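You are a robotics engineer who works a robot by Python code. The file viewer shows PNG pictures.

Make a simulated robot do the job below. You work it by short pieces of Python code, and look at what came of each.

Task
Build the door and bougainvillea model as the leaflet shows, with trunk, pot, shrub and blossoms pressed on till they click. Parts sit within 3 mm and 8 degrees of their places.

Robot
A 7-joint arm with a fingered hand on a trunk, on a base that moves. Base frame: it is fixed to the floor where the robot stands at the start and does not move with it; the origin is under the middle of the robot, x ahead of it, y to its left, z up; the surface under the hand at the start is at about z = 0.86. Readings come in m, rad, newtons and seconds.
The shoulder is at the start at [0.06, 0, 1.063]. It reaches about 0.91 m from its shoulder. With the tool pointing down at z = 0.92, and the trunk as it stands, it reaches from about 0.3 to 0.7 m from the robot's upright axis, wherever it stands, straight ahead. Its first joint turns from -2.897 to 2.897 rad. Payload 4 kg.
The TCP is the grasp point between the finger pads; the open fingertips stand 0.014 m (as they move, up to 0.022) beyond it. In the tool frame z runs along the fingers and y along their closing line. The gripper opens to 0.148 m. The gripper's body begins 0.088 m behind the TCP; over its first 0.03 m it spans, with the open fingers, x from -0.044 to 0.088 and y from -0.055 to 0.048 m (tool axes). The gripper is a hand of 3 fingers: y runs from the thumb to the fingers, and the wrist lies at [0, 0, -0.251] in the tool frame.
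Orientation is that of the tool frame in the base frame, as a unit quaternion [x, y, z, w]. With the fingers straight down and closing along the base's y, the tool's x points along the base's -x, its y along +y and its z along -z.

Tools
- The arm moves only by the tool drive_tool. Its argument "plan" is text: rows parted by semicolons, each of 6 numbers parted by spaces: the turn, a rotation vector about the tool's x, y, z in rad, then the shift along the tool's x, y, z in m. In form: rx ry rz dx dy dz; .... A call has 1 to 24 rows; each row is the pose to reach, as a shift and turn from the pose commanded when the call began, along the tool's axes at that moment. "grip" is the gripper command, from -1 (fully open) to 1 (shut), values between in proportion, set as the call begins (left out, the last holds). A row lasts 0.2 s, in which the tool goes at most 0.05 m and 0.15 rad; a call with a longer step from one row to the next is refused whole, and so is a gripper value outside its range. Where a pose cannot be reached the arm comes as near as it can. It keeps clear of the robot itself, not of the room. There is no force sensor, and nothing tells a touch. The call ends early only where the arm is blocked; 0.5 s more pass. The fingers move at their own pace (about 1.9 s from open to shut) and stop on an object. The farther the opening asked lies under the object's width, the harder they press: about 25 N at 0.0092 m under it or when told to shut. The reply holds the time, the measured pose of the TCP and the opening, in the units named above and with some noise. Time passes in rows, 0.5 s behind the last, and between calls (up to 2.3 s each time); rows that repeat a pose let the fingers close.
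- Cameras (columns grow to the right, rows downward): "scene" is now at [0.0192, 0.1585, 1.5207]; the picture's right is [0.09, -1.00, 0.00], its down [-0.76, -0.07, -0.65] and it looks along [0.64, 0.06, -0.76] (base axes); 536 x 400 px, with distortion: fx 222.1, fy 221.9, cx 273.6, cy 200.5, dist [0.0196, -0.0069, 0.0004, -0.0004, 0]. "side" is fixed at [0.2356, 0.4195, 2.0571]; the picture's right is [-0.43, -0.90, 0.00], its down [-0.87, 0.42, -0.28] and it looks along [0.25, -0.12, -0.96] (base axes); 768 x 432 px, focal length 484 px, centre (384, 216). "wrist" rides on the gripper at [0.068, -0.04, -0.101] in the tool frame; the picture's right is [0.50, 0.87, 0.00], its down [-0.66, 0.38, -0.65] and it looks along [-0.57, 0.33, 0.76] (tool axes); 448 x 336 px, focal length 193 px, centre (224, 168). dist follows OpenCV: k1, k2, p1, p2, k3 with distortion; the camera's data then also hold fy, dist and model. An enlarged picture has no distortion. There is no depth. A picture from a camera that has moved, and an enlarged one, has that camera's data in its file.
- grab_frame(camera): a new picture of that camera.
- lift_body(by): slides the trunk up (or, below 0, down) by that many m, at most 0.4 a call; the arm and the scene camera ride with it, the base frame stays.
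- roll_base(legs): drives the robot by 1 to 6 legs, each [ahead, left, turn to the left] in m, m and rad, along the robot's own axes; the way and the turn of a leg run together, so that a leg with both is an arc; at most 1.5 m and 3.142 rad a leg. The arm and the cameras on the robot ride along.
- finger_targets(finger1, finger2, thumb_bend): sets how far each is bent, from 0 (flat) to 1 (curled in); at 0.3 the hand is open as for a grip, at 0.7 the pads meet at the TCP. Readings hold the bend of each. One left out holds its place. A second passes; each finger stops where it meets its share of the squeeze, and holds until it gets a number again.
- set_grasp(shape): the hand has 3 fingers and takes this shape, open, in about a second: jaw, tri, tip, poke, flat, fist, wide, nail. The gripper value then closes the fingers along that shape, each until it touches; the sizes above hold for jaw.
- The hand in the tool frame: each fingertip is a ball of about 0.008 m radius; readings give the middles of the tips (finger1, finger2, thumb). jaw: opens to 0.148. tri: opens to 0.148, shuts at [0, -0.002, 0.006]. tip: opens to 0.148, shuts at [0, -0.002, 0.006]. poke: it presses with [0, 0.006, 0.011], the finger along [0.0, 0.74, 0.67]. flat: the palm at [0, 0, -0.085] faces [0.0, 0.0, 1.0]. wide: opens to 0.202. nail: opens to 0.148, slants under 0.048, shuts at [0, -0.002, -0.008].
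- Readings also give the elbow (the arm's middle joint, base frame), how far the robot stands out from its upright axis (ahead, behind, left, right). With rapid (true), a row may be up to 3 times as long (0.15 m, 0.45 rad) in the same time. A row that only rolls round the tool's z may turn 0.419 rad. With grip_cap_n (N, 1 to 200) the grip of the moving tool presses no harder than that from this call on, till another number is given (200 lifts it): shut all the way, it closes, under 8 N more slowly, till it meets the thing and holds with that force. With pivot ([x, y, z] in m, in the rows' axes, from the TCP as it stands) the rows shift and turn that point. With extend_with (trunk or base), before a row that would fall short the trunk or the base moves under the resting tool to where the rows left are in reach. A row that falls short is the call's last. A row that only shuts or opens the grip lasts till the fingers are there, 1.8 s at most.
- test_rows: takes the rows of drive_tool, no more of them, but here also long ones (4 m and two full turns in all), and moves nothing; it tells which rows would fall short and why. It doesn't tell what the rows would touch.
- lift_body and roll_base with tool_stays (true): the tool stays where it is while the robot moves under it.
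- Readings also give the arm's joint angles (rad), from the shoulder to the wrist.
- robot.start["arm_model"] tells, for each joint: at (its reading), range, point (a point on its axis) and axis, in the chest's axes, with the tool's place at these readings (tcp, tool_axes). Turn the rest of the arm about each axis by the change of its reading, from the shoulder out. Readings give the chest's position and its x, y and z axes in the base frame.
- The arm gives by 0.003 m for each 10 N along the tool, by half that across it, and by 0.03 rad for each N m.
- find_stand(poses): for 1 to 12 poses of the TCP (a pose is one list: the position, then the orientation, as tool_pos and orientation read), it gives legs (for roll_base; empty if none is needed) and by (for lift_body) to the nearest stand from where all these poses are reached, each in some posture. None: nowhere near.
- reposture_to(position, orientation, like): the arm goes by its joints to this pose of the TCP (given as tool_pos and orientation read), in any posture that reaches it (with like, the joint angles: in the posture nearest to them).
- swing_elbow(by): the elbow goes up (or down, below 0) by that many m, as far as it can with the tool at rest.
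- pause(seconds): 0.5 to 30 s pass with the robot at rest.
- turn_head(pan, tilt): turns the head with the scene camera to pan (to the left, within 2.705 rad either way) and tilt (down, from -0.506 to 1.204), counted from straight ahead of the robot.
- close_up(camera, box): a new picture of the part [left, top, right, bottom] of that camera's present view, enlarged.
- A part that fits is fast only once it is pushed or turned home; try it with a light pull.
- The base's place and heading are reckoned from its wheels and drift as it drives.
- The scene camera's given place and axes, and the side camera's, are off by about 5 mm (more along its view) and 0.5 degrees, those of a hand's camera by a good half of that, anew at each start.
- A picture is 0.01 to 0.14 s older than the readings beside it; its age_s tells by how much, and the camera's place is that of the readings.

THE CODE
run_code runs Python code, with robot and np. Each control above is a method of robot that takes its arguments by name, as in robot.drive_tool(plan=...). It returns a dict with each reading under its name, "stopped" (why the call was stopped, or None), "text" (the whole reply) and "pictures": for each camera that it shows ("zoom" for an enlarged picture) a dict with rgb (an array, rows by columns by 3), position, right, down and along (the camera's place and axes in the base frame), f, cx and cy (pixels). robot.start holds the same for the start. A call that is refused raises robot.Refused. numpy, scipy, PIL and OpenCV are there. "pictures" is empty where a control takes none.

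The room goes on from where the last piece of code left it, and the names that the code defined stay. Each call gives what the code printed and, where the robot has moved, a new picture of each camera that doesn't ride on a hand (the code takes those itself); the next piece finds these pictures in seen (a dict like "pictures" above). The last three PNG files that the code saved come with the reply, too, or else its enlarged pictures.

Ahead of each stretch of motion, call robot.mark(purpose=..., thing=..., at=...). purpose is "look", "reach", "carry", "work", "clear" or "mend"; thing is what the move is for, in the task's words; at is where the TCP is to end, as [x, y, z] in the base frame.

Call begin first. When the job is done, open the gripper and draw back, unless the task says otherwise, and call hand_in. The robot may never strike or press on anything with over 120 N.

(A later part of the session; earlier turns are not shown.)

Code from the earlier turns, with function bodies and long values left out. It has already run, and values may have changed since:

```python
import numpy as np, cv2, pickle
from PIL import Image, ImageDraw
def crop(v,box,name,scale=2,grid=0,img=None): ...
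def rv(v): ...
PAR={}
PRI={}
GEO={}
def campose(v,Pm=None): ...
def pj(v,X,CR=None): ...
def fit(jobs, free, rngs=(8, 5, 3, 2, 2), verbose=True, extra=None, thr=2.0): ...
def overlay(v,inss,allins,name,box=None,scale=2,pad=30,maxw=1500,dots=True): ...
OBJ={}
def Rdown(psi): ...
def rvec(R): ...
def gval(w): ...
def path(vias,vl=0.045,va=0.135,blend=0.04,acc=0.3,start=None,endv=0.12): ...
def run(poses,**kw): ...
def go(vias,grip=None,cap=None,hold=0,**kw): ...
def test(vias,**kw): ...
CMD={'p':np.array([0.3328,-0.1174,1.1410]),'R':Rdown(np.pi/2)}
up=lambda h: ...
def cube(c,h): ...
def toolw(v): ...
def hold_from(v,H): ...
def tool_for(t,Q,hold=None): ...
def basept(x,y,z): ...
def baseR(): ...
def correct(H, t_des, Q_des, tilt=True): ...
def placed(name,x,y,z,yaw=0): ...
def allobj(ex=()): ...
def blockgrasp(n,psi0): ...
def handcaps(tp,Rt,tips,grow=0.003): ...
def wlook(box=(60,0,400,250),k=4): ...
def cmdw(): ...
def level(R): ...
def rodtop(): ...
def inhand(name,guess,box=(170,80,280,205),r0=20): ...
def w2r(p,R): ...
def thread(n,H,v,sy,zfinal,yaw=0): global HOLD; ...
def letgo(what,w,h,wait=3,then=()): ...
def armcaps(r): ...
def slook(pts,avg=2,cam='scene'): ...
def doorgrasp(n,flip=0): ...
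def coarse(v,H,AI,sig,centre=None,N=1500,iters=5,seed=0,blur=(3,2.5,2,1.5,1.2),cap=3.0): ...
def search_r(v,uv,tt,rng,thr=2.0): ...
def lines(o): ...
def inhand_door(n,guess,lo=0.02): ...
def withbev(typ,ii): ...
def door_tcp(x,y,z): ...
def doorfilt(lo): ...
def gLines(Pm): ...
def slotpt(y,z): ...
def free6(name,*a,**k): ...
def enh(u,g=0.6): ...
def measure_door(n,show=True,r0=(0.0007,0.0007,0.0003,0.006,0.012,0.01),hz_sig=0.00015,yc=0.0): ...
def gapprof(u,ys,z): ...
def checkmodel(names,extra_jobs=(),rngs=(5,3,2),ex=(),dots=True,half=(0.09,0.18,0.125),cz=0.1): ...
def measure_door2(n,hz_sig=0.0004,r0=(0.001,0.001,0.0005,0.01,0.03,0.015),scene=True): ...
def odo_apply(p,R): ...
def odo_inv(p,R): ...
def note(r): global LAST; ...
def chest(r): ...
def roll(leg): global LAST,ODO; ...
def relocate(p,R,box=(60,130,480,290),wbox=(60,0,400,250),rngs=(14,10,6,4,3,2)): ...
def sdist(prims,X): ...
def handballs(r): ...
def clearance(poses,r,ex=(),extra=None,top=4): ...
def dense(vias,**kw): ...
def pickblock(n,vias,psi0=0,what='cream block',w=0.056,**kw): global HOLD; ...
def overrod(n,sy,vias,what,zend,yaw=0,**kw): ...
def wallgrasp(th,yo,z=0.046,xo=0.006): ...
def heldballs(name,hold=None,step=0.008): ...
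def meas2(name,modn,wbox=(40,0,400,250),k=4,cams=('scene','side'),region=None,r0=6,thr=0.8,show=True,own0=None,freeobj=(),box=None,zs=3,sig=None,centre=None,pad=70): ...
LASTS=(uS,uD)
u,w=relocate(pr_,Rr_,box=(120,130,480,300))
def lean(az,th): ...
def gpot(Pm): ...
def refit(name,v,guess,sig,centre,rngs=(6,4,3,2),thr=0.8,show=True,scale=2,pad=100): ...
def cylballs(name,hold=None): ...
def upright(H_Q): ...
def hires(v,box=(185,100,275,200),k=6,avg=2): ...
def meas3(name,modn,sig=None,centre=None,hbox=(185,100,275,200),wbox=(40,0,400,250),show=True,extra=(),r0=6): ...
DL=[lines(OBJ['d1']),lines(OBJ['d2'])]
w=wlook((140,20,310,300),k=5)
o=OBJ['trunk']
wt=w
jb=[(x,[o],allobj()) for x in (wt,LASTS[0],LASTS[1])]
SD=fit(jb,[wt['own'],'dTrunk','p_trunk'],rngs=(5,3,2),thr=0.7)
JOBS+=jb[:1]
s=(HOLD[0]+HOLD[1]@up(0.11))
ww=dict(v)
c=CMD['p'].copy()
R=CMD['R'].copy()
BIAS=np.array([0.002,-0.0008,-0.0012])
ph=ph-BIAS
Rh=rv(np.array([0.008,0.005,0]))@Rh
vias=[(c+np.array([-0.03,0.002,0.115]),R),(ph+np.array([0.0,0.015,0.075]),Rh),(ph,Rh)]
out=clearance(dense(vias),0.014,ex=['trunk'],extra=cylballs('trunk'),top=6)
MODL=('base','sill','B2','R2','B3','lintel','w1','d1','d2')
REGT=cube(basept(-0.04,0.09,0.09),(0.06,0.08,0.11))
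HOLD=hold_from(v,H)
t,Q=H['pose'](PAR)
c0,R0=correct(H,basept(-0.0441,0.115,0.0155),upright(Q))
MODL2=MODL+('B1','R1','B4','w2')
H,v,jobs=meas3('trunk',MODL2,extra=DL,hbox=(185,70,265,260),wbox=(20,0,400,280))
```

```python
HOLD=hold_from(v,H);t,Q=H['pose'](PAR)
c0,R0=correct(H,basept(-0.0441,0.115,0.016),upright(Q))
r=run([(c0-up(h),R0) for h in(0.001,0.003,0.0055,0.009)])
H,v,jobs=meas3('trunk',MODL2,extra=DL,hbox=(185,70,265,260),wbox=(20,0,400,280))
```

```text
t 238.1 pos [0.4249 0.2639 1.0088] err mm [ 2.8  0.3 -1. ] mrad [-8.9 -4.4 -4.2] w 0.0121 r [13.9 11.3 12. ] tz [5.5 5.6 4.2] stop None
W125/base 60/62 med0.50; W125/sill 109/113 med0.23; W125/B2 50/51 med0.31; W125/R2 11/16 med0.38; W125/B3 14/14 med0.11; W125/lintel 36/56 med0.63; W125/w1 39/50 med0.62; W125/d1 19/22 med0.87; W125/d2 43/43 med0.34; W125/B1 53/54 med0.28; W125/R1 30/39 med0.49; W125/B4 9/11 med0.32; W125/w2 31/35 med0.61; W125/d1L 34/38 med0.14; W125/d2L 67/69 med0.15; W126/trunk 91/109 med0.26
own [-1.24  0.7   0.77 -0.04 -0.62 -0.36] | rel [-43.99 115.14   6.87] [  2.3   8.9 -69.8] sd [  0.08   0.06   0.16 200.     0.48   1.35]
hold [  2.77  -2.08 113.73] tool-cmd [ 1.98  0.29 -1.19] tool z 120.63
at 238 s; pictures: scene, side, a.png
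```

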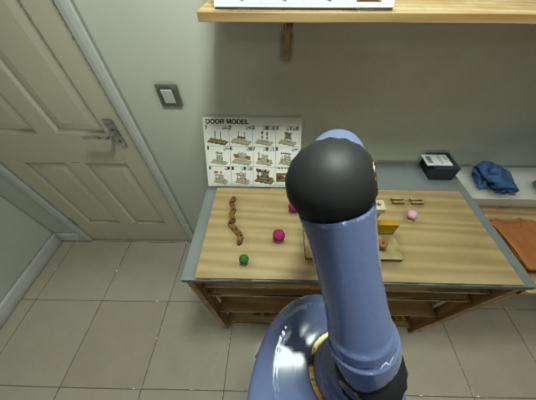

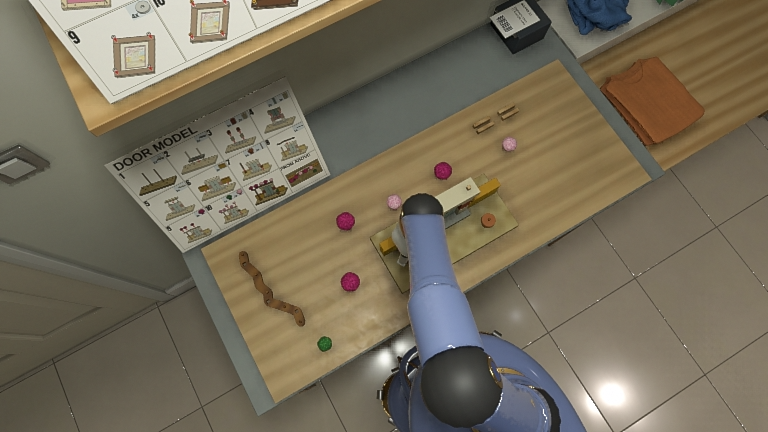

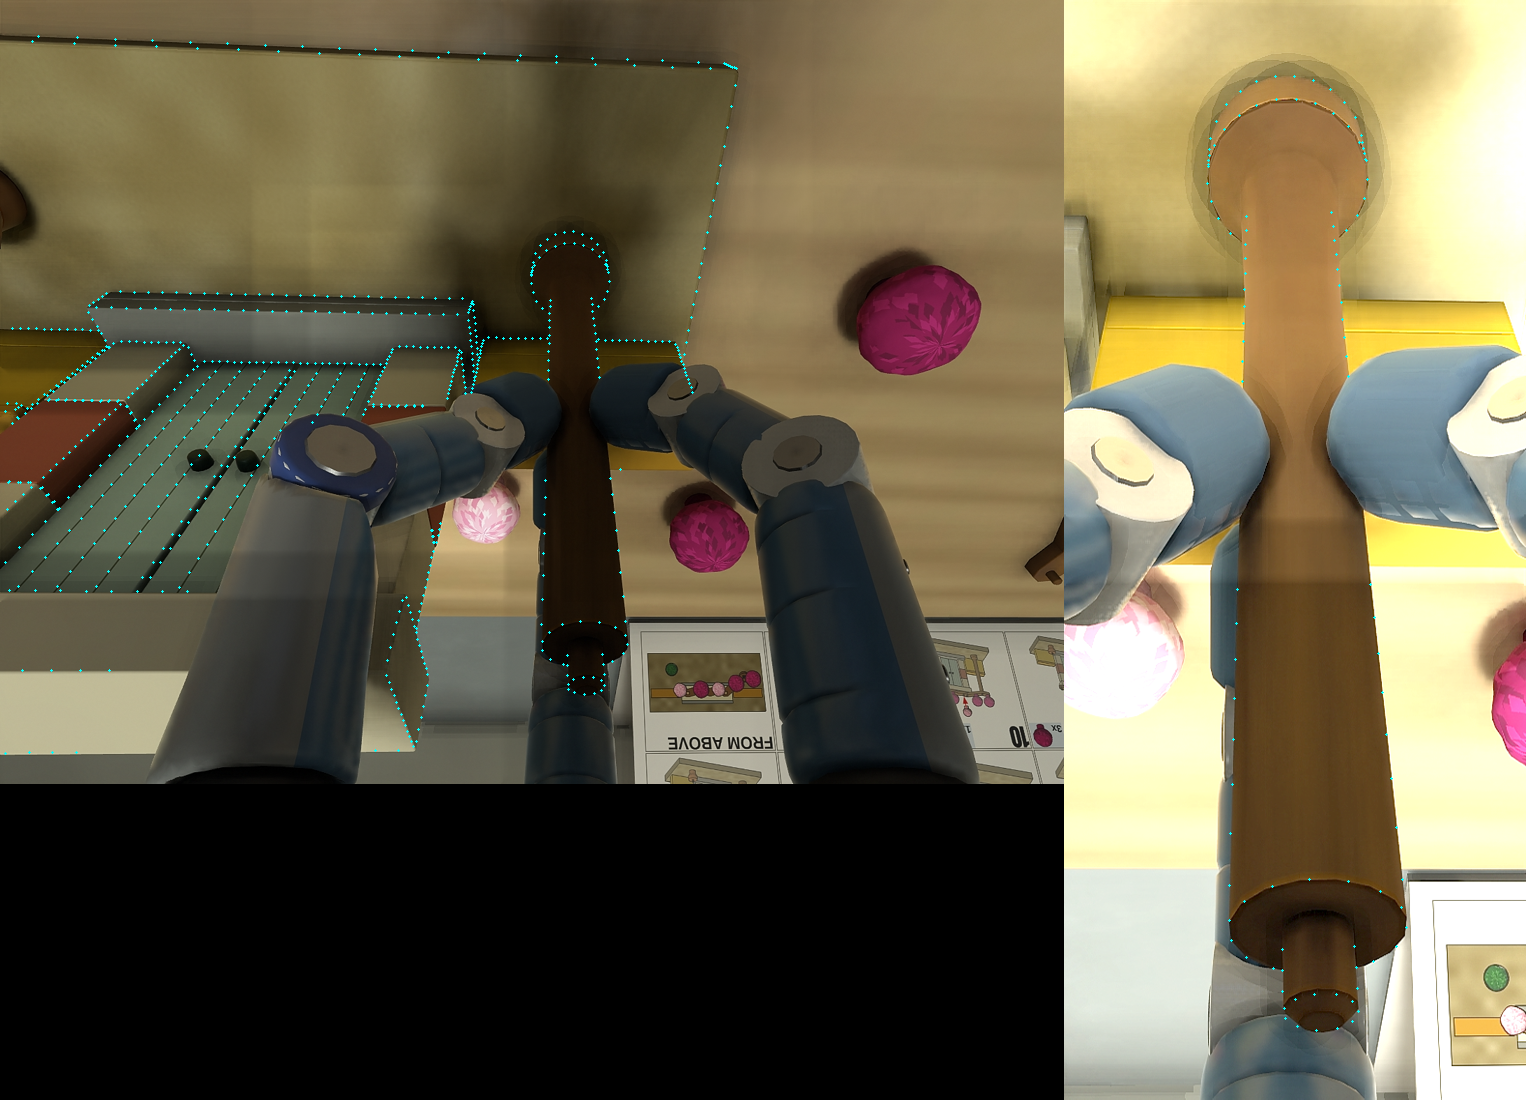

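```python
HOLD=hold_from(v,H)
c0=CMD['p']+baseR()@np.array([-0.0011,0.0002,0]);R0=CMD['R'];cs=c0-up(0.0069)
robot.mark(purpose='work',thing='trunk',at=[float(x) for x in cs])
r=run([(cs+up(h),R0) for h in(0.005,0.002,0,-0.002,-0.004,-0.0055)])
H,v,jobs=meas3('trunk',MODL2,extra=DL,hbox=(185,70,265,260),wbox=(20,0,400,280))
```

```text
t 239.7 pos [0.4231 0.2646 1.002 ] err mm [2.1 0.9 4.6] mrad [ -6.2 -11.   -4.3] w 0.0129 r [13.9 11.5 11.1] tz [5.5 4.9 3.5] stop None
W127/base 51/62 med0.59; W127/sill 109/113 med0.21; W127/B2 38/41 med0.22; W127/R2 11/13 med0.15; W127/B3 17/17 med0.15; W127/lintel 33/46 med0.66; W127/w1 37/48 med0.73; W127/d1 17/23 med0.92; W127/d2 42/42 med0.42; W127/B1 49/54 med0.31; W127/R1 27/35 med0.69; W127/B4 4/7 med1.19; W127/w2 26/28 med0.54; W127/d1L 29/34 med0.14; W127/d2L 66/68 med0.18; W128/trunk 88/109 med0.23
own [ 0.47 -0.28  0.08 -0.56 -0.07  1.01] | rel [-44.29 115.16   0.54] [  1.   -1.6 -68.9] sd [  0.08   0.06   0.17 200.     0.5    1.51]
hold [  1.99  -1.84 113.08] tool-cmd [1.65 0.07 4.21] tool z 113.63
at 240 s; pictures: scene, side, a.png
```

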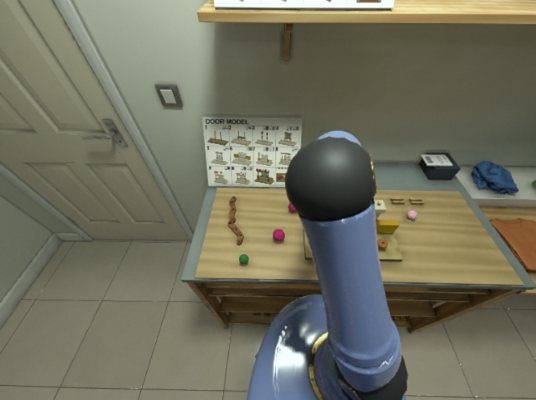

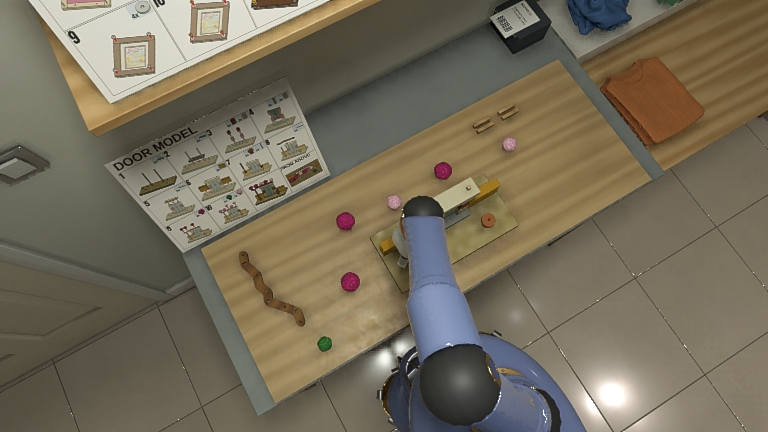

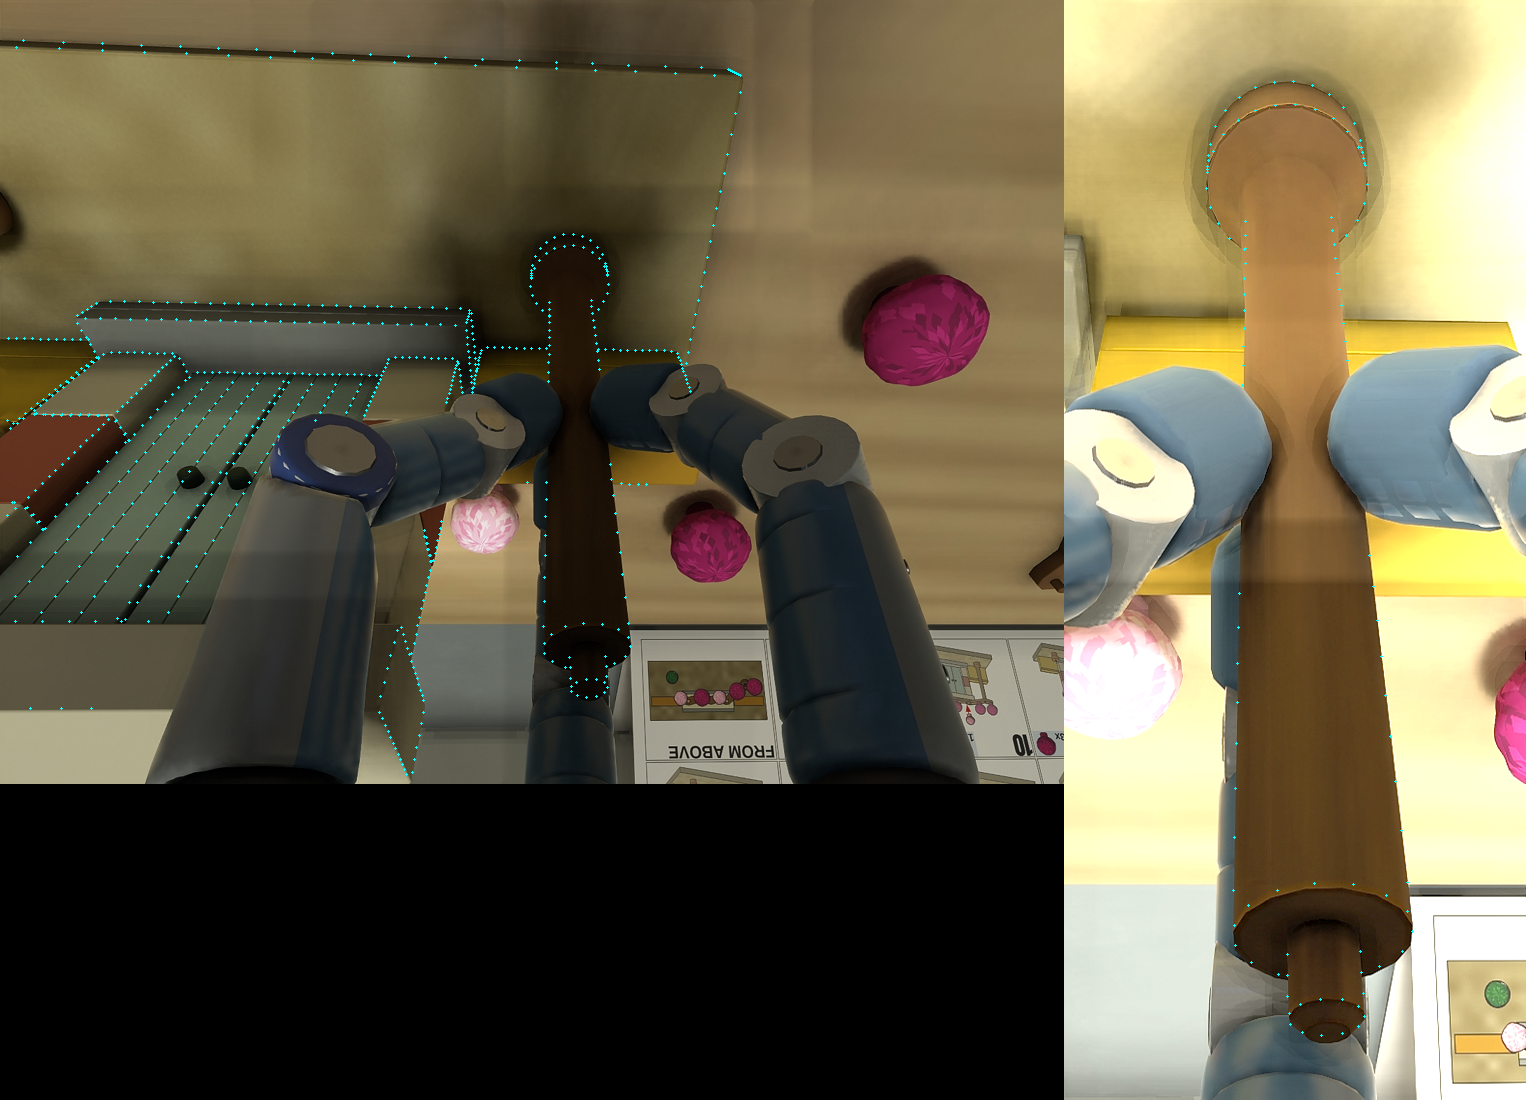

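```python
HOLD=hold_from(v,H)
r=run([(cs+up(h),R0) for h in(-0.002,0,0,0.0015,0.003,0.005)],grip=1,grip_cap_n=3)
H,v,jobs=meas3('trunk',MODL2,extra=DL,hbox=(185,70,265,260),wbox=(20,0,400,280),sig=[0.0005,0.0005,0.003,0.005,0.005,0.0001],centre=[0,0,0.11])
```

```text
t 241.4 pos [0.4232 0.2649 1.0054] err mm [ 2.2  1.2 -2.5] mrad [-5.8 -9.1 -4.3] w 0.0112 r [16.1 12.6 13.7] tz [7.1 5.7 5.3] stop None
W129/base 53/62 med0.50; W129/sill 110/113 med0.18; W129/B2 39/42 med0.31; W129/R2 9/13 med0.28; W129/B3 16/16 med0.14; W129/lintel 34/54 med0.48; W129/w1 42/50 med0.65; W129/d1 17/23 med0.88; W129/d2 43/43 med0.40; W129/B1 51/54 med0.33; W129/R1 28/37 med0.44; W129/B4 6/9 med0.59; W129/w2 31/33 med0.62; W129/d1L 29/36 med0.13; W129/d2L 67/69 med0.17; W130/trunk 92/110 med0.27
own [ 0.82  0.12 -0.45 -0.51 -2.29  1.04] | rel [-44.34 115.12   0.61] [  0.7   0.  -69.3] sd [  0.08   0.06   0.16 200.     0.47   1.32]
hold [  2.03  -2.22 116.69] tool-cmd [ 2.04  0.48 -2.6 ] tool z 117.32
at 241 s; pictures: scene, side, a.png
```

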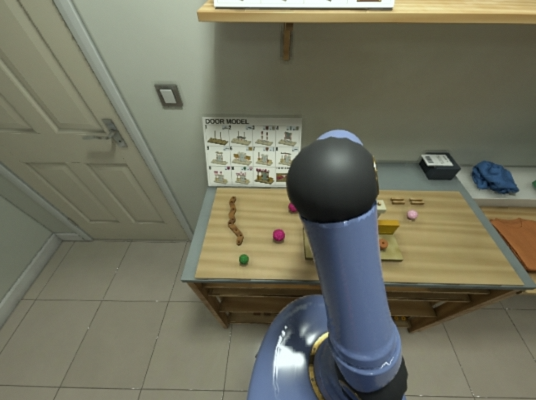

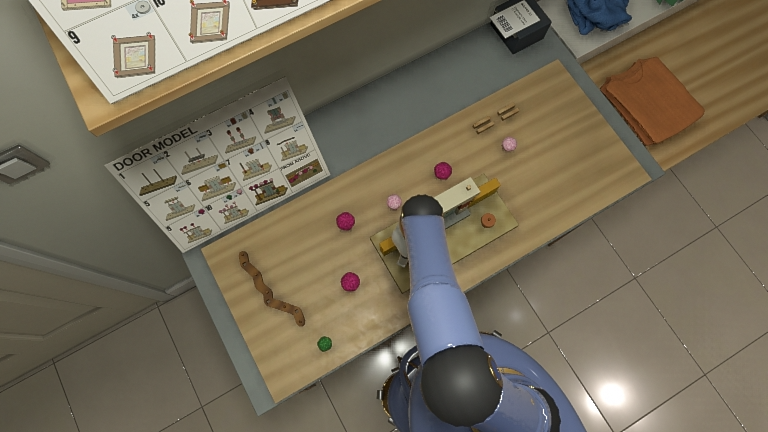

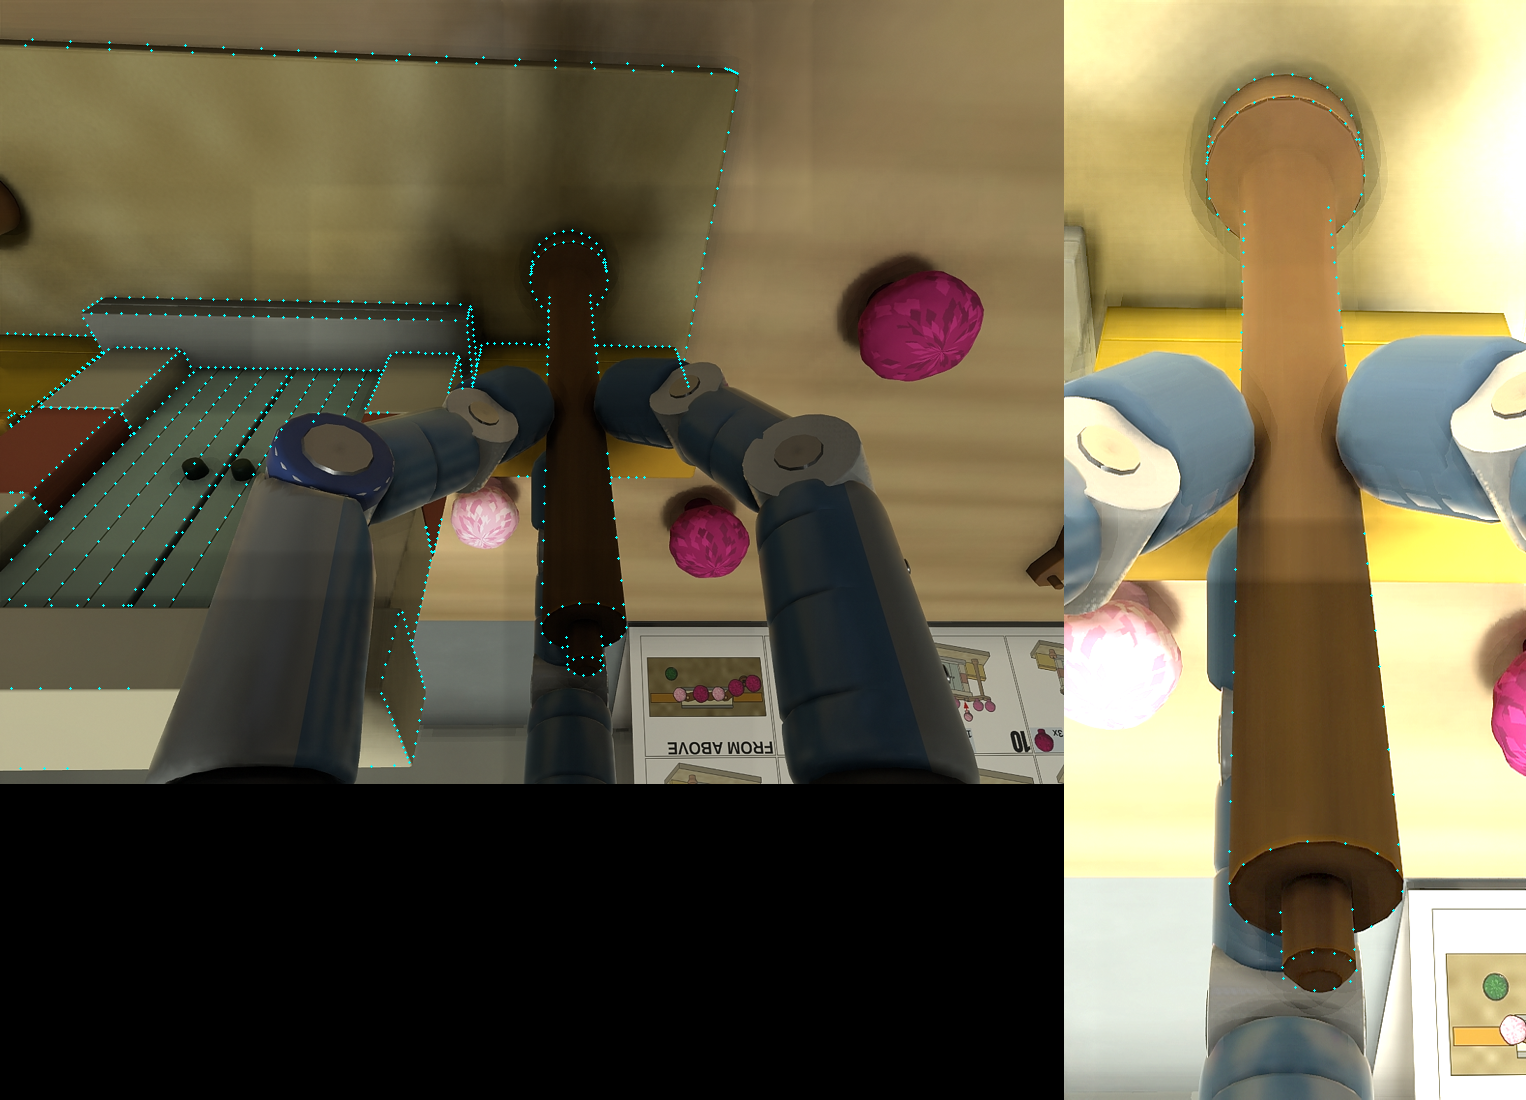

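```python
placed('trunk',-0.0442,0.1151,0)
JOBS+=[(v,[o_ for o_ in jobs[0][1]]+[OBJ['trunk']],allobj())]
print([(p[0],np.round(p[1],4)) if p[0]!='x' else p for p in GEO['vine'][0](PAR)][:40])
o=OBJ['vine'];t,Q=o['pose'](PAR)
gv=np.array([-0.002+0.0025,0.010,0.0148]);RV=Q@Rdown(0)
pg=t+Q@gv
c=CMD['p'].copy();R=CMD['R'].copy()
v1=[(c+up(0.088),R)]
phov=pg+Q@np.array([0.003,0,0])+up(0.022)-np.array([0.002,-0.0005,-0.0012])
v2=[(np.array([0.45,0.38,1.09]),Rdown(1.3)),(phov+up(0.04),RV),(phov,RV)]
clearance(dense(v1+v2),0.044,top=8);test(v1+v2+[(pg,RV)])
# finger tips against the vine's centre line
nodes=np.array([(-8,-78),(0,-56),(-10,-16),(-2,10),(-10,36),(0,56),(-26,90),(-44,115),(-38,142)],float)
def dline(p):
    return min(np.linalg.norm(p-(a+np.clip((p-a)@(b-a)/((b-a)@(b-a)),0,1)*(b-a))) for a,b in zip(nodes[:-1],nodes[1:]))
for rr in(22,26,30,36,44,50):
    print(rr,[round(dline(np.array([0.5,10])+rr*np.array([np.sin(a),np.cos(a)]))-10.6-8,1) for a in np.radians([30,150,-90])])
```

```text
[('rect', array([0.    , 0.056 , 0.0098])), ('rect', array([ 0.    , -0.056 ,  0.0098])), ('rect', array([-0.0441,  0.1147,  0.0098])), ('cyl', array([-0.008 , -0.078 ,  0.0098,  0.0178,  0.0029,  0.0029])), ('cyl', array([-0.01  , -0.0161,  0.0098,  0.0178,  0.0029,  0.0029])), ('cyl', array([-0.01  ,  0.036 ,  0.0098,  0.0178,  0.0029,  0.0029])), ('cyl', array([-0.0259,  0.09  ,  0.0098,  0.0178,  0.0029,  0.0029])), ('cyl', array([-0.038 ,  0.142 ,  0.0098,  0.0178,  0.0029,  0.0029])), ('seg', array([ 0.0034, -0.0779,  0.0098])), ('seg', array([-0.0166, -0.0707,  0.0098])), ('seg', array([ 0.0093, -0.0495,  0.0098])), ('seg', array([-0.0113, -0.0547,  0.0098])), ('seg', array([ 0.0013, -0.0153,  0.0098])), ('seg', array([-0.019 , -0.0091,  0.0098])), ('seg', array([0.007 , 0.0172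, 0.0098])), ('seg', array([-0.0134,  0.0109,  0.0098])), ('seg', array([0.0013, 0.0348, 0.0098])), ('seg', array([-0.0177,  0.0443,  0.0098])), ('seg', array([0.0061, 0.0656, 0.0098])), ('seg', array([-0.0109,  0.0528,  0.0098])), ('seg', array([-0.0328,  0.1163,  0.0098])), ('seg', array([-0.0536,  0.121 ,  0.0098]))]
clearance mm: [(16.5, 'trunk', 14), (19.0, 'vine', 64), (28.3, 'lintel', 0), (35.1, 'B3', 0), (39.3, 'R2', 0), (43.7, 'base', 0), (47.9, 'w1', 0), (60.2, 'd1', 2)]
every row is in reach
fingertips at the last pose, as now bent (base frame): [[0.514, 0.624, 0.871], [0.539, 0.626, 0.872], [0.531, 0.605, 0.872]]
22 [np.float64(-0.1), np.float64(-0.1), np.float64(0.0)]
26 [np.float64(2.8), np.float64(2.8), np.float64(3.9)]
30 [np.float64(4.2), np.float64(5.8), np.float64(7.7)]
36 [np.float64(4.6), np.float64(7.8), np.float64(13.4)]
44 [np.float64(5.2), np.float64(10.0), np.float64(21.1)]
50 [np.float64(7.0), np.float64(11.6), np.float64(26.8)]
at 241 s; pictures: scene, side
```

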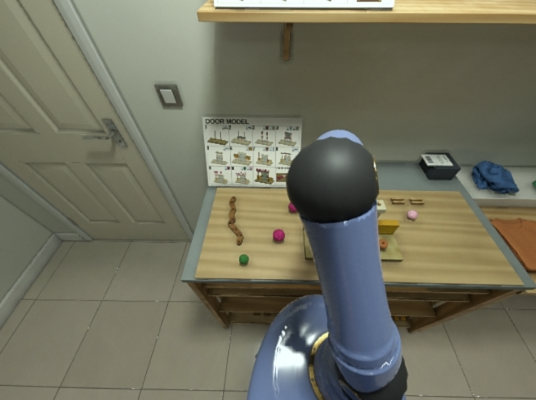

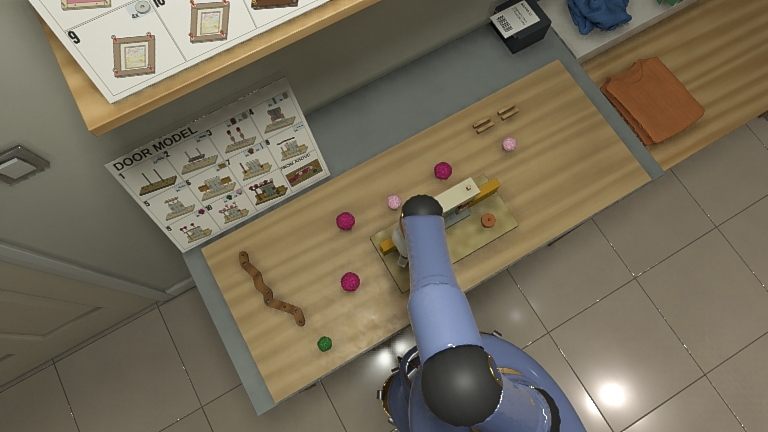

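```python
robot.mark(purpose='clear',thing='trunk',at=[float(x) for x in v1[-1][0]])
r=run([(c,R)]*2+path(v1,endv=0.8),grip=gval(0.064))
robot.mark(purpose='reach',thing='vine',at=[float(x) for x in pg])
r=go(v2)
w=wlook((100,0,350,240),k=5);AI=allobj();o=OBJ['vine']
PRI[w['own']][1][:]=[0.002]*3+[0.003]*3
SD=fit([(w,[o],AI)],[w['own']],rngs=(24,16,10,5,3),thr=0.8)
a,b=toolw(w);t,Q=o['pose'](PAR)
print(PAR[w['own']]*1e3,SD[w['own']]*1e3,'tool in vine',Q.T@(a-t)*1e3,'rot',rvec(Q.T@b@Rdown(0).T)*1e3,'tool-cmd',(a-CMD['p'])*1e3)
ww=dict(w);ww['rgb']=enh(w,0.8);overlay(ww,[o],AI,'a.png',box=[0,0,w['rgb'].shape[1],w['rgb'].shape[0]],scale=1)
```

```text
t 244.3 pos [0.422  0.2649 1.0944] err mm [ 1.   1.2 -1.5] mrad [-7.3 -6.7 -6.6] w 0.0631 r [39.1 39.7 40.2] tz [6.  6.3 6. ] stop None
t 247.3 pos [0.52   0.626  0.9009] err mm [ 1.7  0.  -3.3] mrad [-1.7 -4.2 -4.5] w 0.0631 r [39.1 39.7 40.2] tz [6.  6.3 6. ] stop None
W131/vine 162/195 med0.44
[ 0.1258  0.5304 -0.3482  0.7854 -0.4067  0.4508] [0.0331 0.0582 0.0808 2.4287 1.0853 0.4007] tool in vine [ 3.2226  9.532  34.239 ] rot [-2.9774  3.9624 -2.5603] tool-cmd [ 2.5068 -0.6978 -3.761 ]
at 247 s; pictures: scene, side, a.png
```

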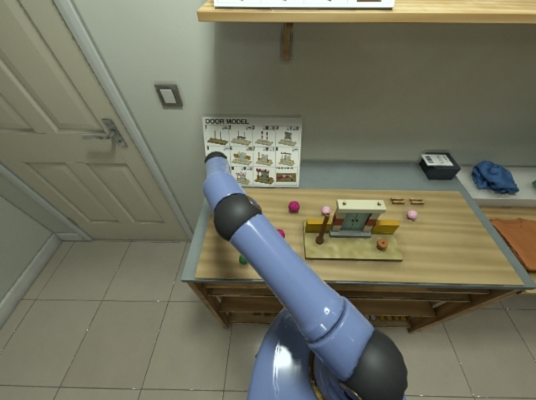

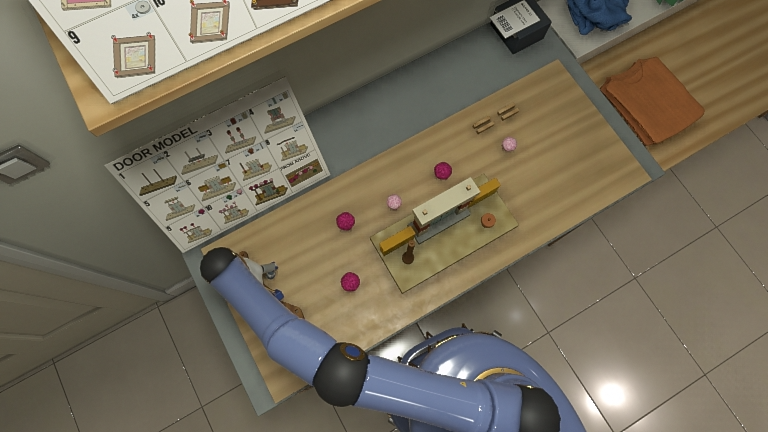

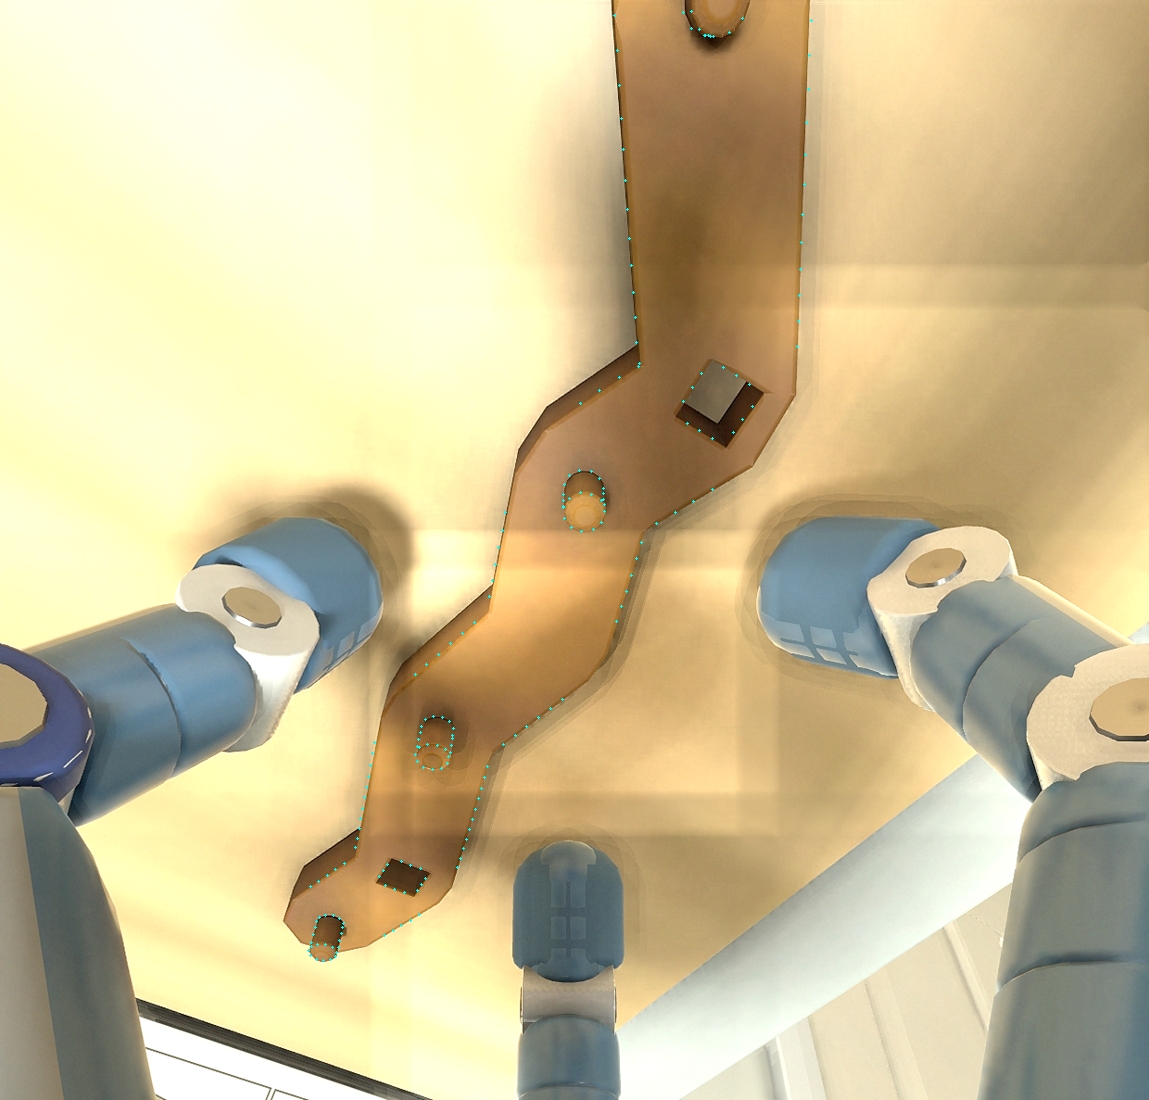

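```python
wv=w
old=PAR['p_base'].copy()
ua,ub=checkmodel(['trunk','w1','pot','w2'])
PAR['p_base'][:]=old
jb=[(x,[o],allobj()) for x in (wv,LASTS[0],LASTS[1],u)]
print(PAR['dVine']*1e3,PRI['dVine'],PRI['dVineP'][1])
SD=fit(jb,[wv['own'],'dVine','dVineP','p_vine'],rngs=(5,3,2),thr=0.7);print(PAR['dVine']*1e3,SD['dVine']*1e3,PAR['dVineP']*1e3,PAR['p_vine'])
a,b=toolw(wv);t,Q=o['pose'](PAR)
print('tool in vine',Q.T@(a-t)*1e3,'rot',rvec(Q.T@b@Rdown(0).T)*1e3,'tool-cmd',(a-CMD['p'])*1e3)
overlay(ww,[o],allobj(),'c.png',box=[250,300,1000,1150],scale=1.5)
```

```text
m_trunk [-44.  114.9   0.6   0.    0.1  -0. ] sd [  0.2   0.1   0.4 100.    0.8   0.9]
m_w1 [ -0.2 120.8   0.3   4.9  -0.4  -2. ] sd [0.2 0.1 0.4 1.9 2.3 1.6]
m_pot [ -65.1 -100.1    0.9    0.    -2.4   -0.7] sd [  0.2   0.2   0.4 100.    5.3   6.4]
m_w2 [   0.1 -120.5    0.5   -0.6   -0.4   -1.8] sd [0.1 0.2 0.3 1.4 4.  1.5]
base moved [-0.04  0.13  0.85] own [ 0.29 -0.19 -0.09 -0.55 -0.61  0.3 ]
[ 9.8269  8.6141 21.2712  2.9219  7.9558] (array([0.0095, 0.0095, 0.019 , 0.003 , 0.009 ]), array([0.003, 0.003, 0.003, 0.003, 0.003])) [0.004 0.004 0.004 0.004 0.004 0.004 0.004 0.004 0.004 0.004 0.004 0.004 0.004 0.004]
W131/vine 185/195 med0.22; SC86/vine 267/274 med0.14; SI86/vine 255/270 med0.23; SC87/vine 259/274 med0.17
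[ 9.8883  8.6805 21.1536  2.9356  7.8489] [0.1266 0.0795 0.045  0.0222 0.1065] [ -8.0051 -78.0785  -9.9626 -16.0078  -9.965   36.0085 -25.9448  90.075  -37.9786 142.0405 -44.3057 114.5914  -2.0478  10.0495] [ 0.5308  0.6237 -4.5496]
tool in vine [ 3.1994  9.5561 34.2994] rot [-3.1605  5.1182 -1.8786] tool-cmd [ 2.482  -0.7046 -3.7006]
at 247 s; pictures: a.png, b.png, c.png
```

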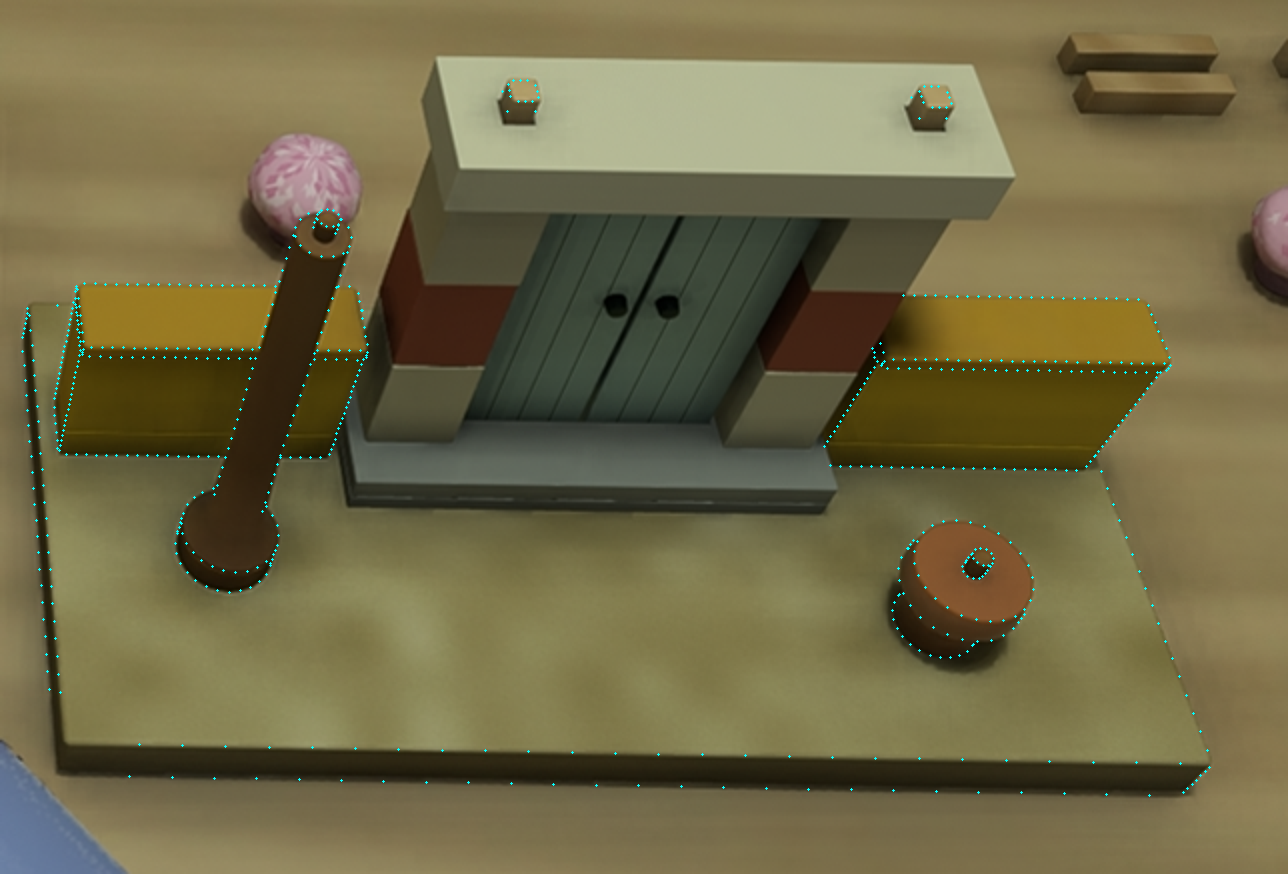

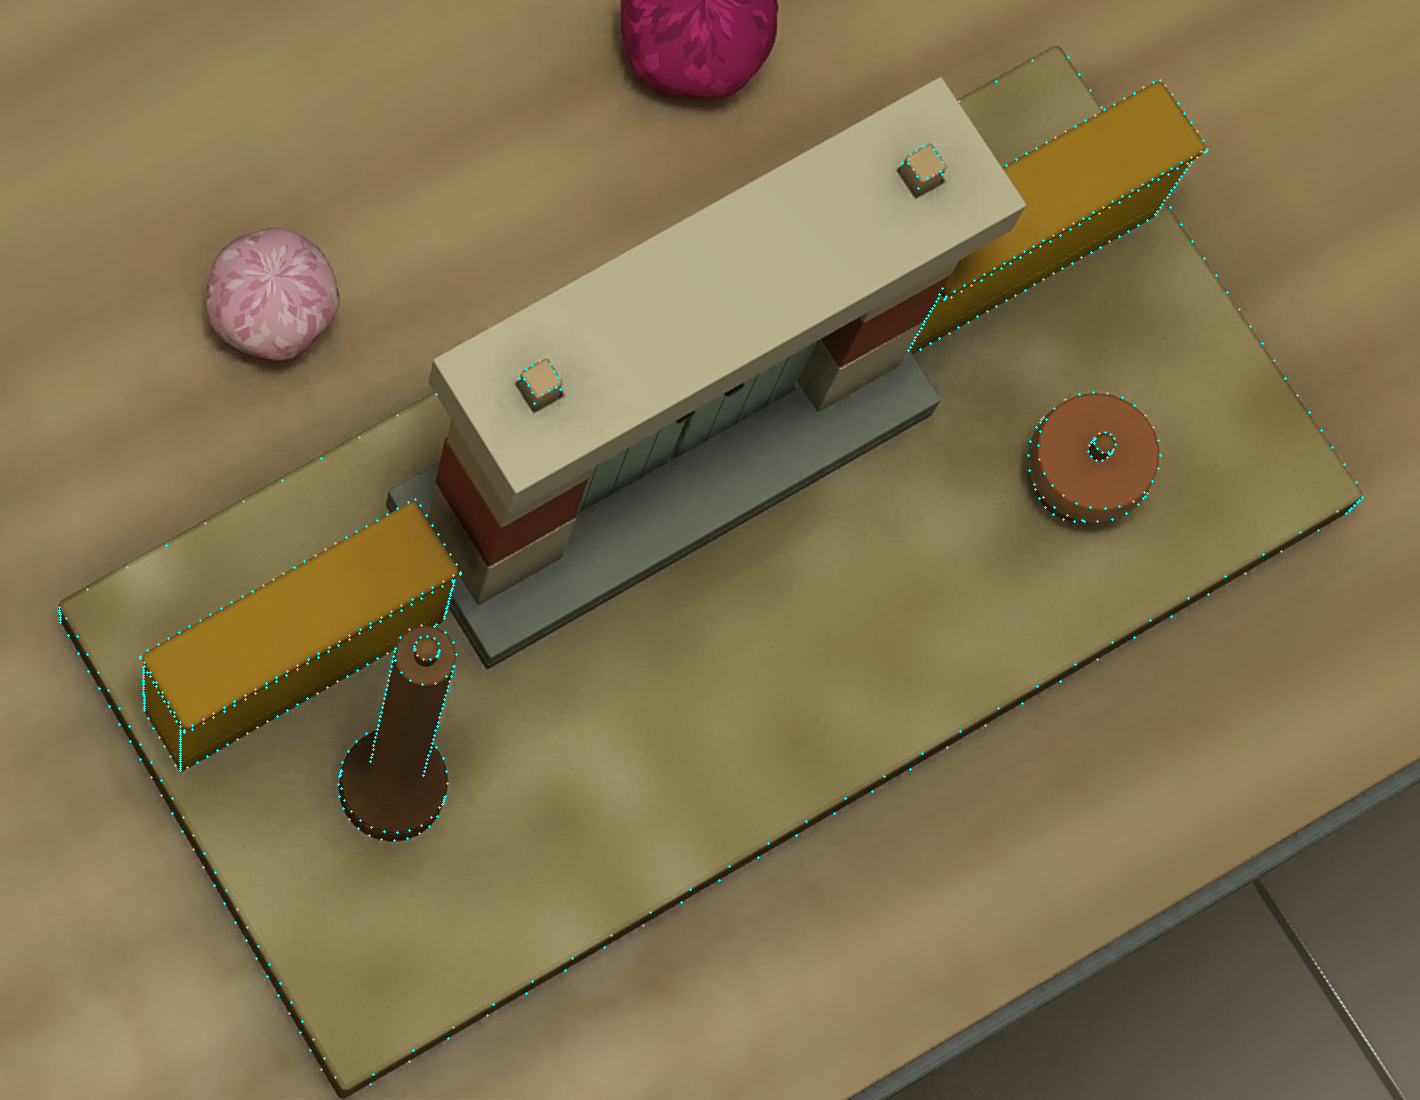

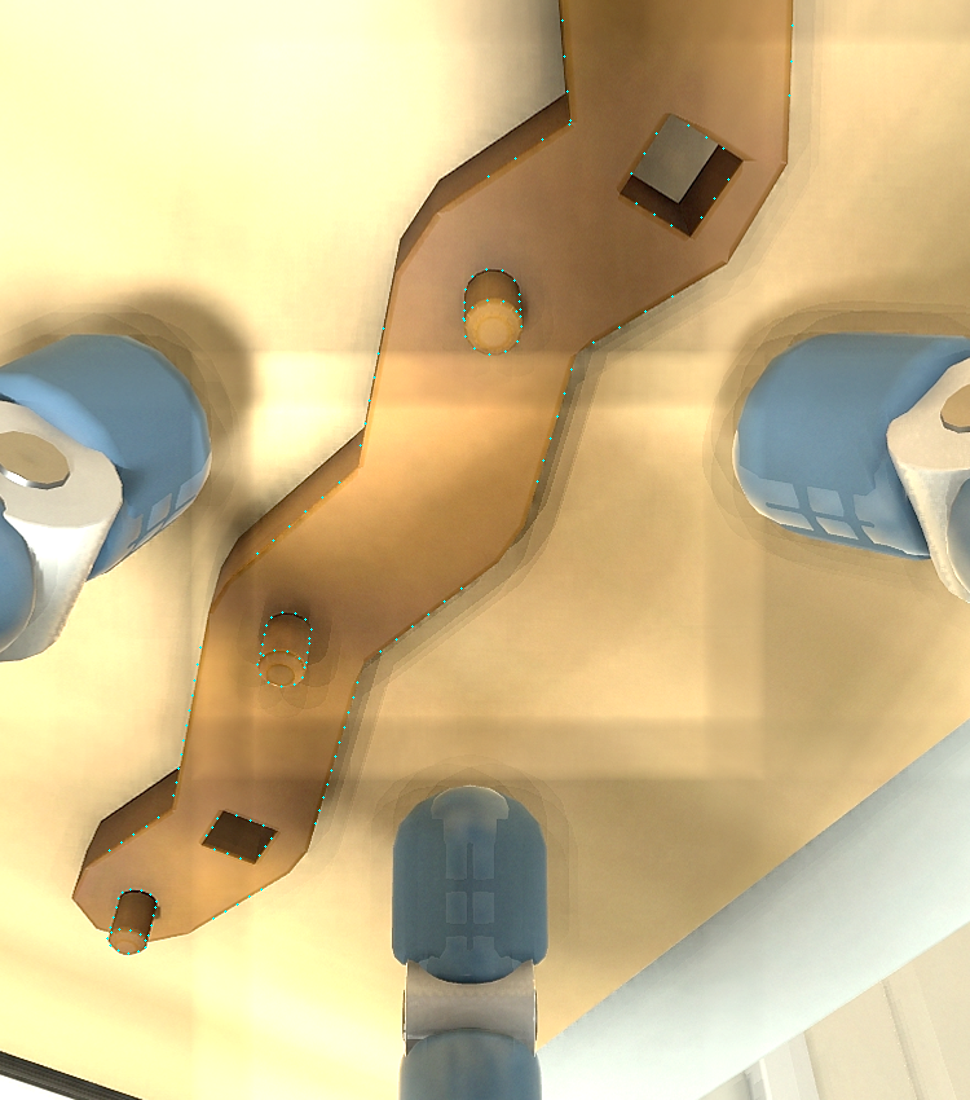

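```python
JOBS+=jb[:1]
for k,z in(('m_trunk',0.0003),('m_pot',0.0003),('m_w1',0),('m_w2',0)): PAR[k][2]=z
R=rv(Q@np.array([0.003,-0.005,0.002]))@CMD['R']
c1=CMD['p']+Q@np.array([0,0.0005,-0.0195]);c2=c1+Q@np.array([-0.0022,0,0])
r=run([(c1+up(0.010),R),(c1+up(0.003),R),(c1,R)])
r=run([(c1,R),((c1+c2)/2,R)]+[(c2,R)]*6,grip=1,grip_cap_n=12)
v=wlook((100,0,350,240),k=5)
HOLD,H=refit('vine',v,o['pose'](PAR),[0.002,0.002,0.001,0.01,0.02,0.02],[0,0.01,0.008],scale=1,pad=100)
```

```text
t 248.0 pos [0.5212 0.626  0.8836] err mm [ 3.4  0.1 -1.1] mrad [-5.9 -9.9 -4.5] w 0.0635 r [39.6 39.7 40.2] tz [5.8 6.3 6. ] stop None
t 250.9 pos [0.5204 0.6227 0.8834] err mm [ 2.1 -1.  -1.3] mrad [-14.1  -8.6  -4.5] w 0.0229 r [17.9 17.5 16.7] tz [3.7 4.  5.9] stop None
W134/vine 155/176 med0.35
score 1.357179295587916 pose [ 529.8727  625.3245  866.0402 1759.9828   -0.6289   -3.264 ] sd [0.0315 0.0571 0.069  0.4293 3.8366 1.1487] hold [-8.955   1.4938 17.3605] centre [1.0115 1.1259 9.3272] axis in tool [-0.0036 -0.008  -1.    ]
at 251 s; pictures: scene, side, a.png
```

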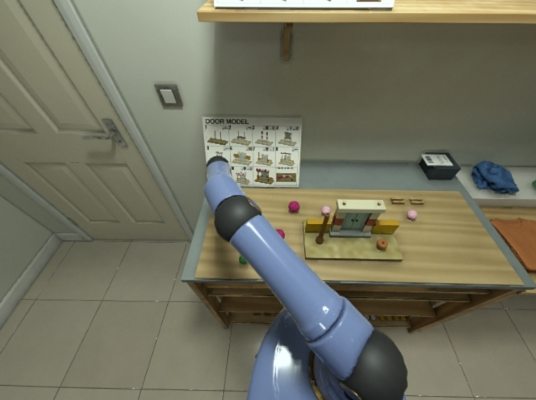

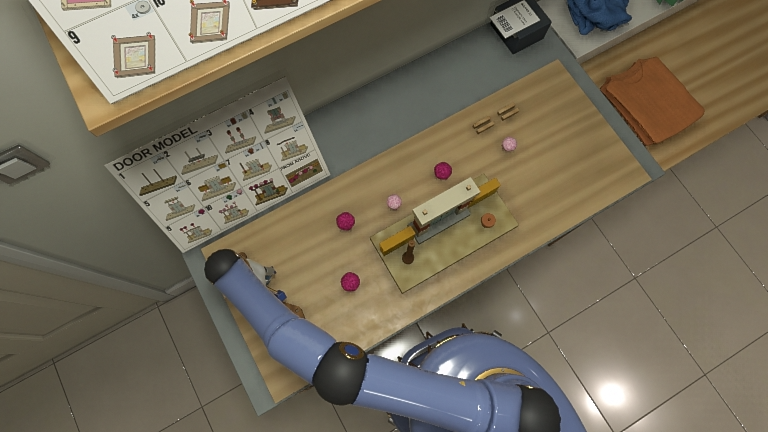

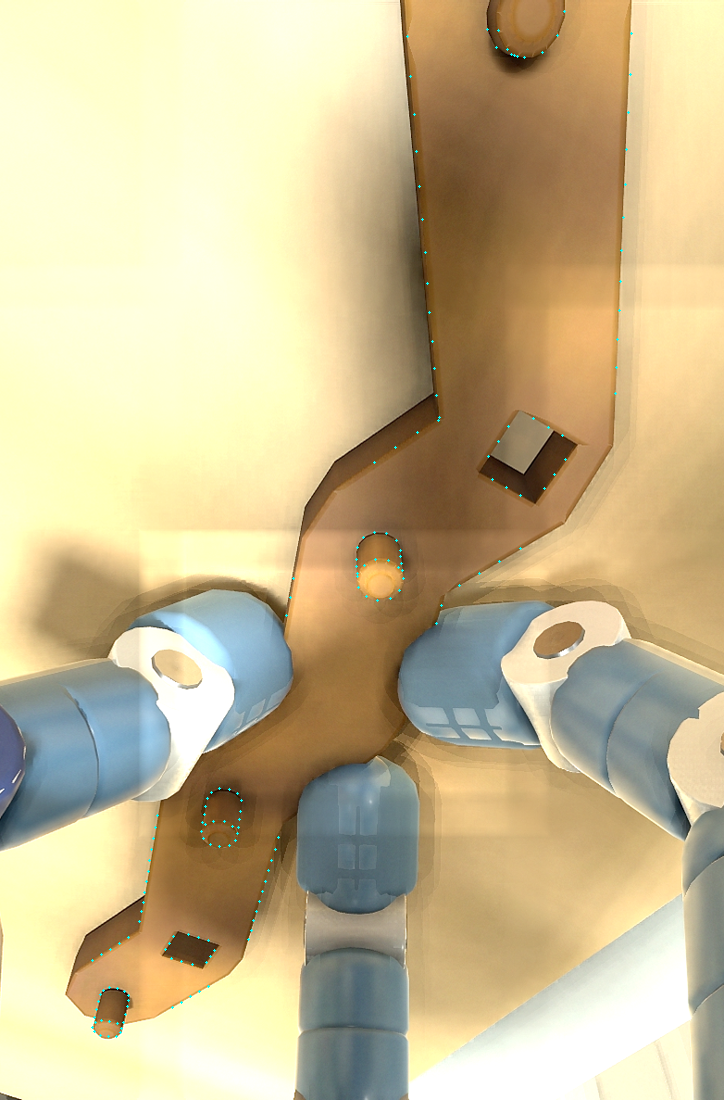

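```python
def tipdraw(x,box,scale,rs=(0.008,0.010),g=0.7):
    xx=dict(x);xx['rgb']=enh(x,g);im=crop(xx,box,None,scale);d=ImageDraw.Draw(im);a,b=toolw(x);C,_=campose(x)
    for tip in x['tips']:
        c=a+b@np.array(tip);n=(c-C)/np.linalg.norm(c-C);e1=np.cross(n,[0,0,1.]);e1/=np.linalg.norm(e1);e2=np.cross(n,e1)
        for rr,col in zip(rs,((255,255,0),(255,0,0))):
            X=np.array([c+rr*(np.cos(q)*e1+np.sin(q)*e2) for q in np.linspace(0,2*np.pi,40)]+[c])
            for px,py in (pj(x,X)-np.array(box[:2])+.5)*scale-.5: d.ellipse([px-1,py-1,px+1,py+1],fill=col)
    return im
im1=tipdraw(wv,[150,500,1150,1150],1.3);im2=tipdraw(v,[250,550,1050,1100],1.8)
im1.save('a.png');im2.save('b.png')
t,Q=H['pose'](PAR);uD=slook(cube(t+up(0.02),0.07),cam='side',avg=3);crop(uD,[0,0,uD['rgb'].shape[1],uD['rgb'].shape[0]],'c.png',2)
```

```text
at 251 s; pictures: a.png, b.png, c.png
```

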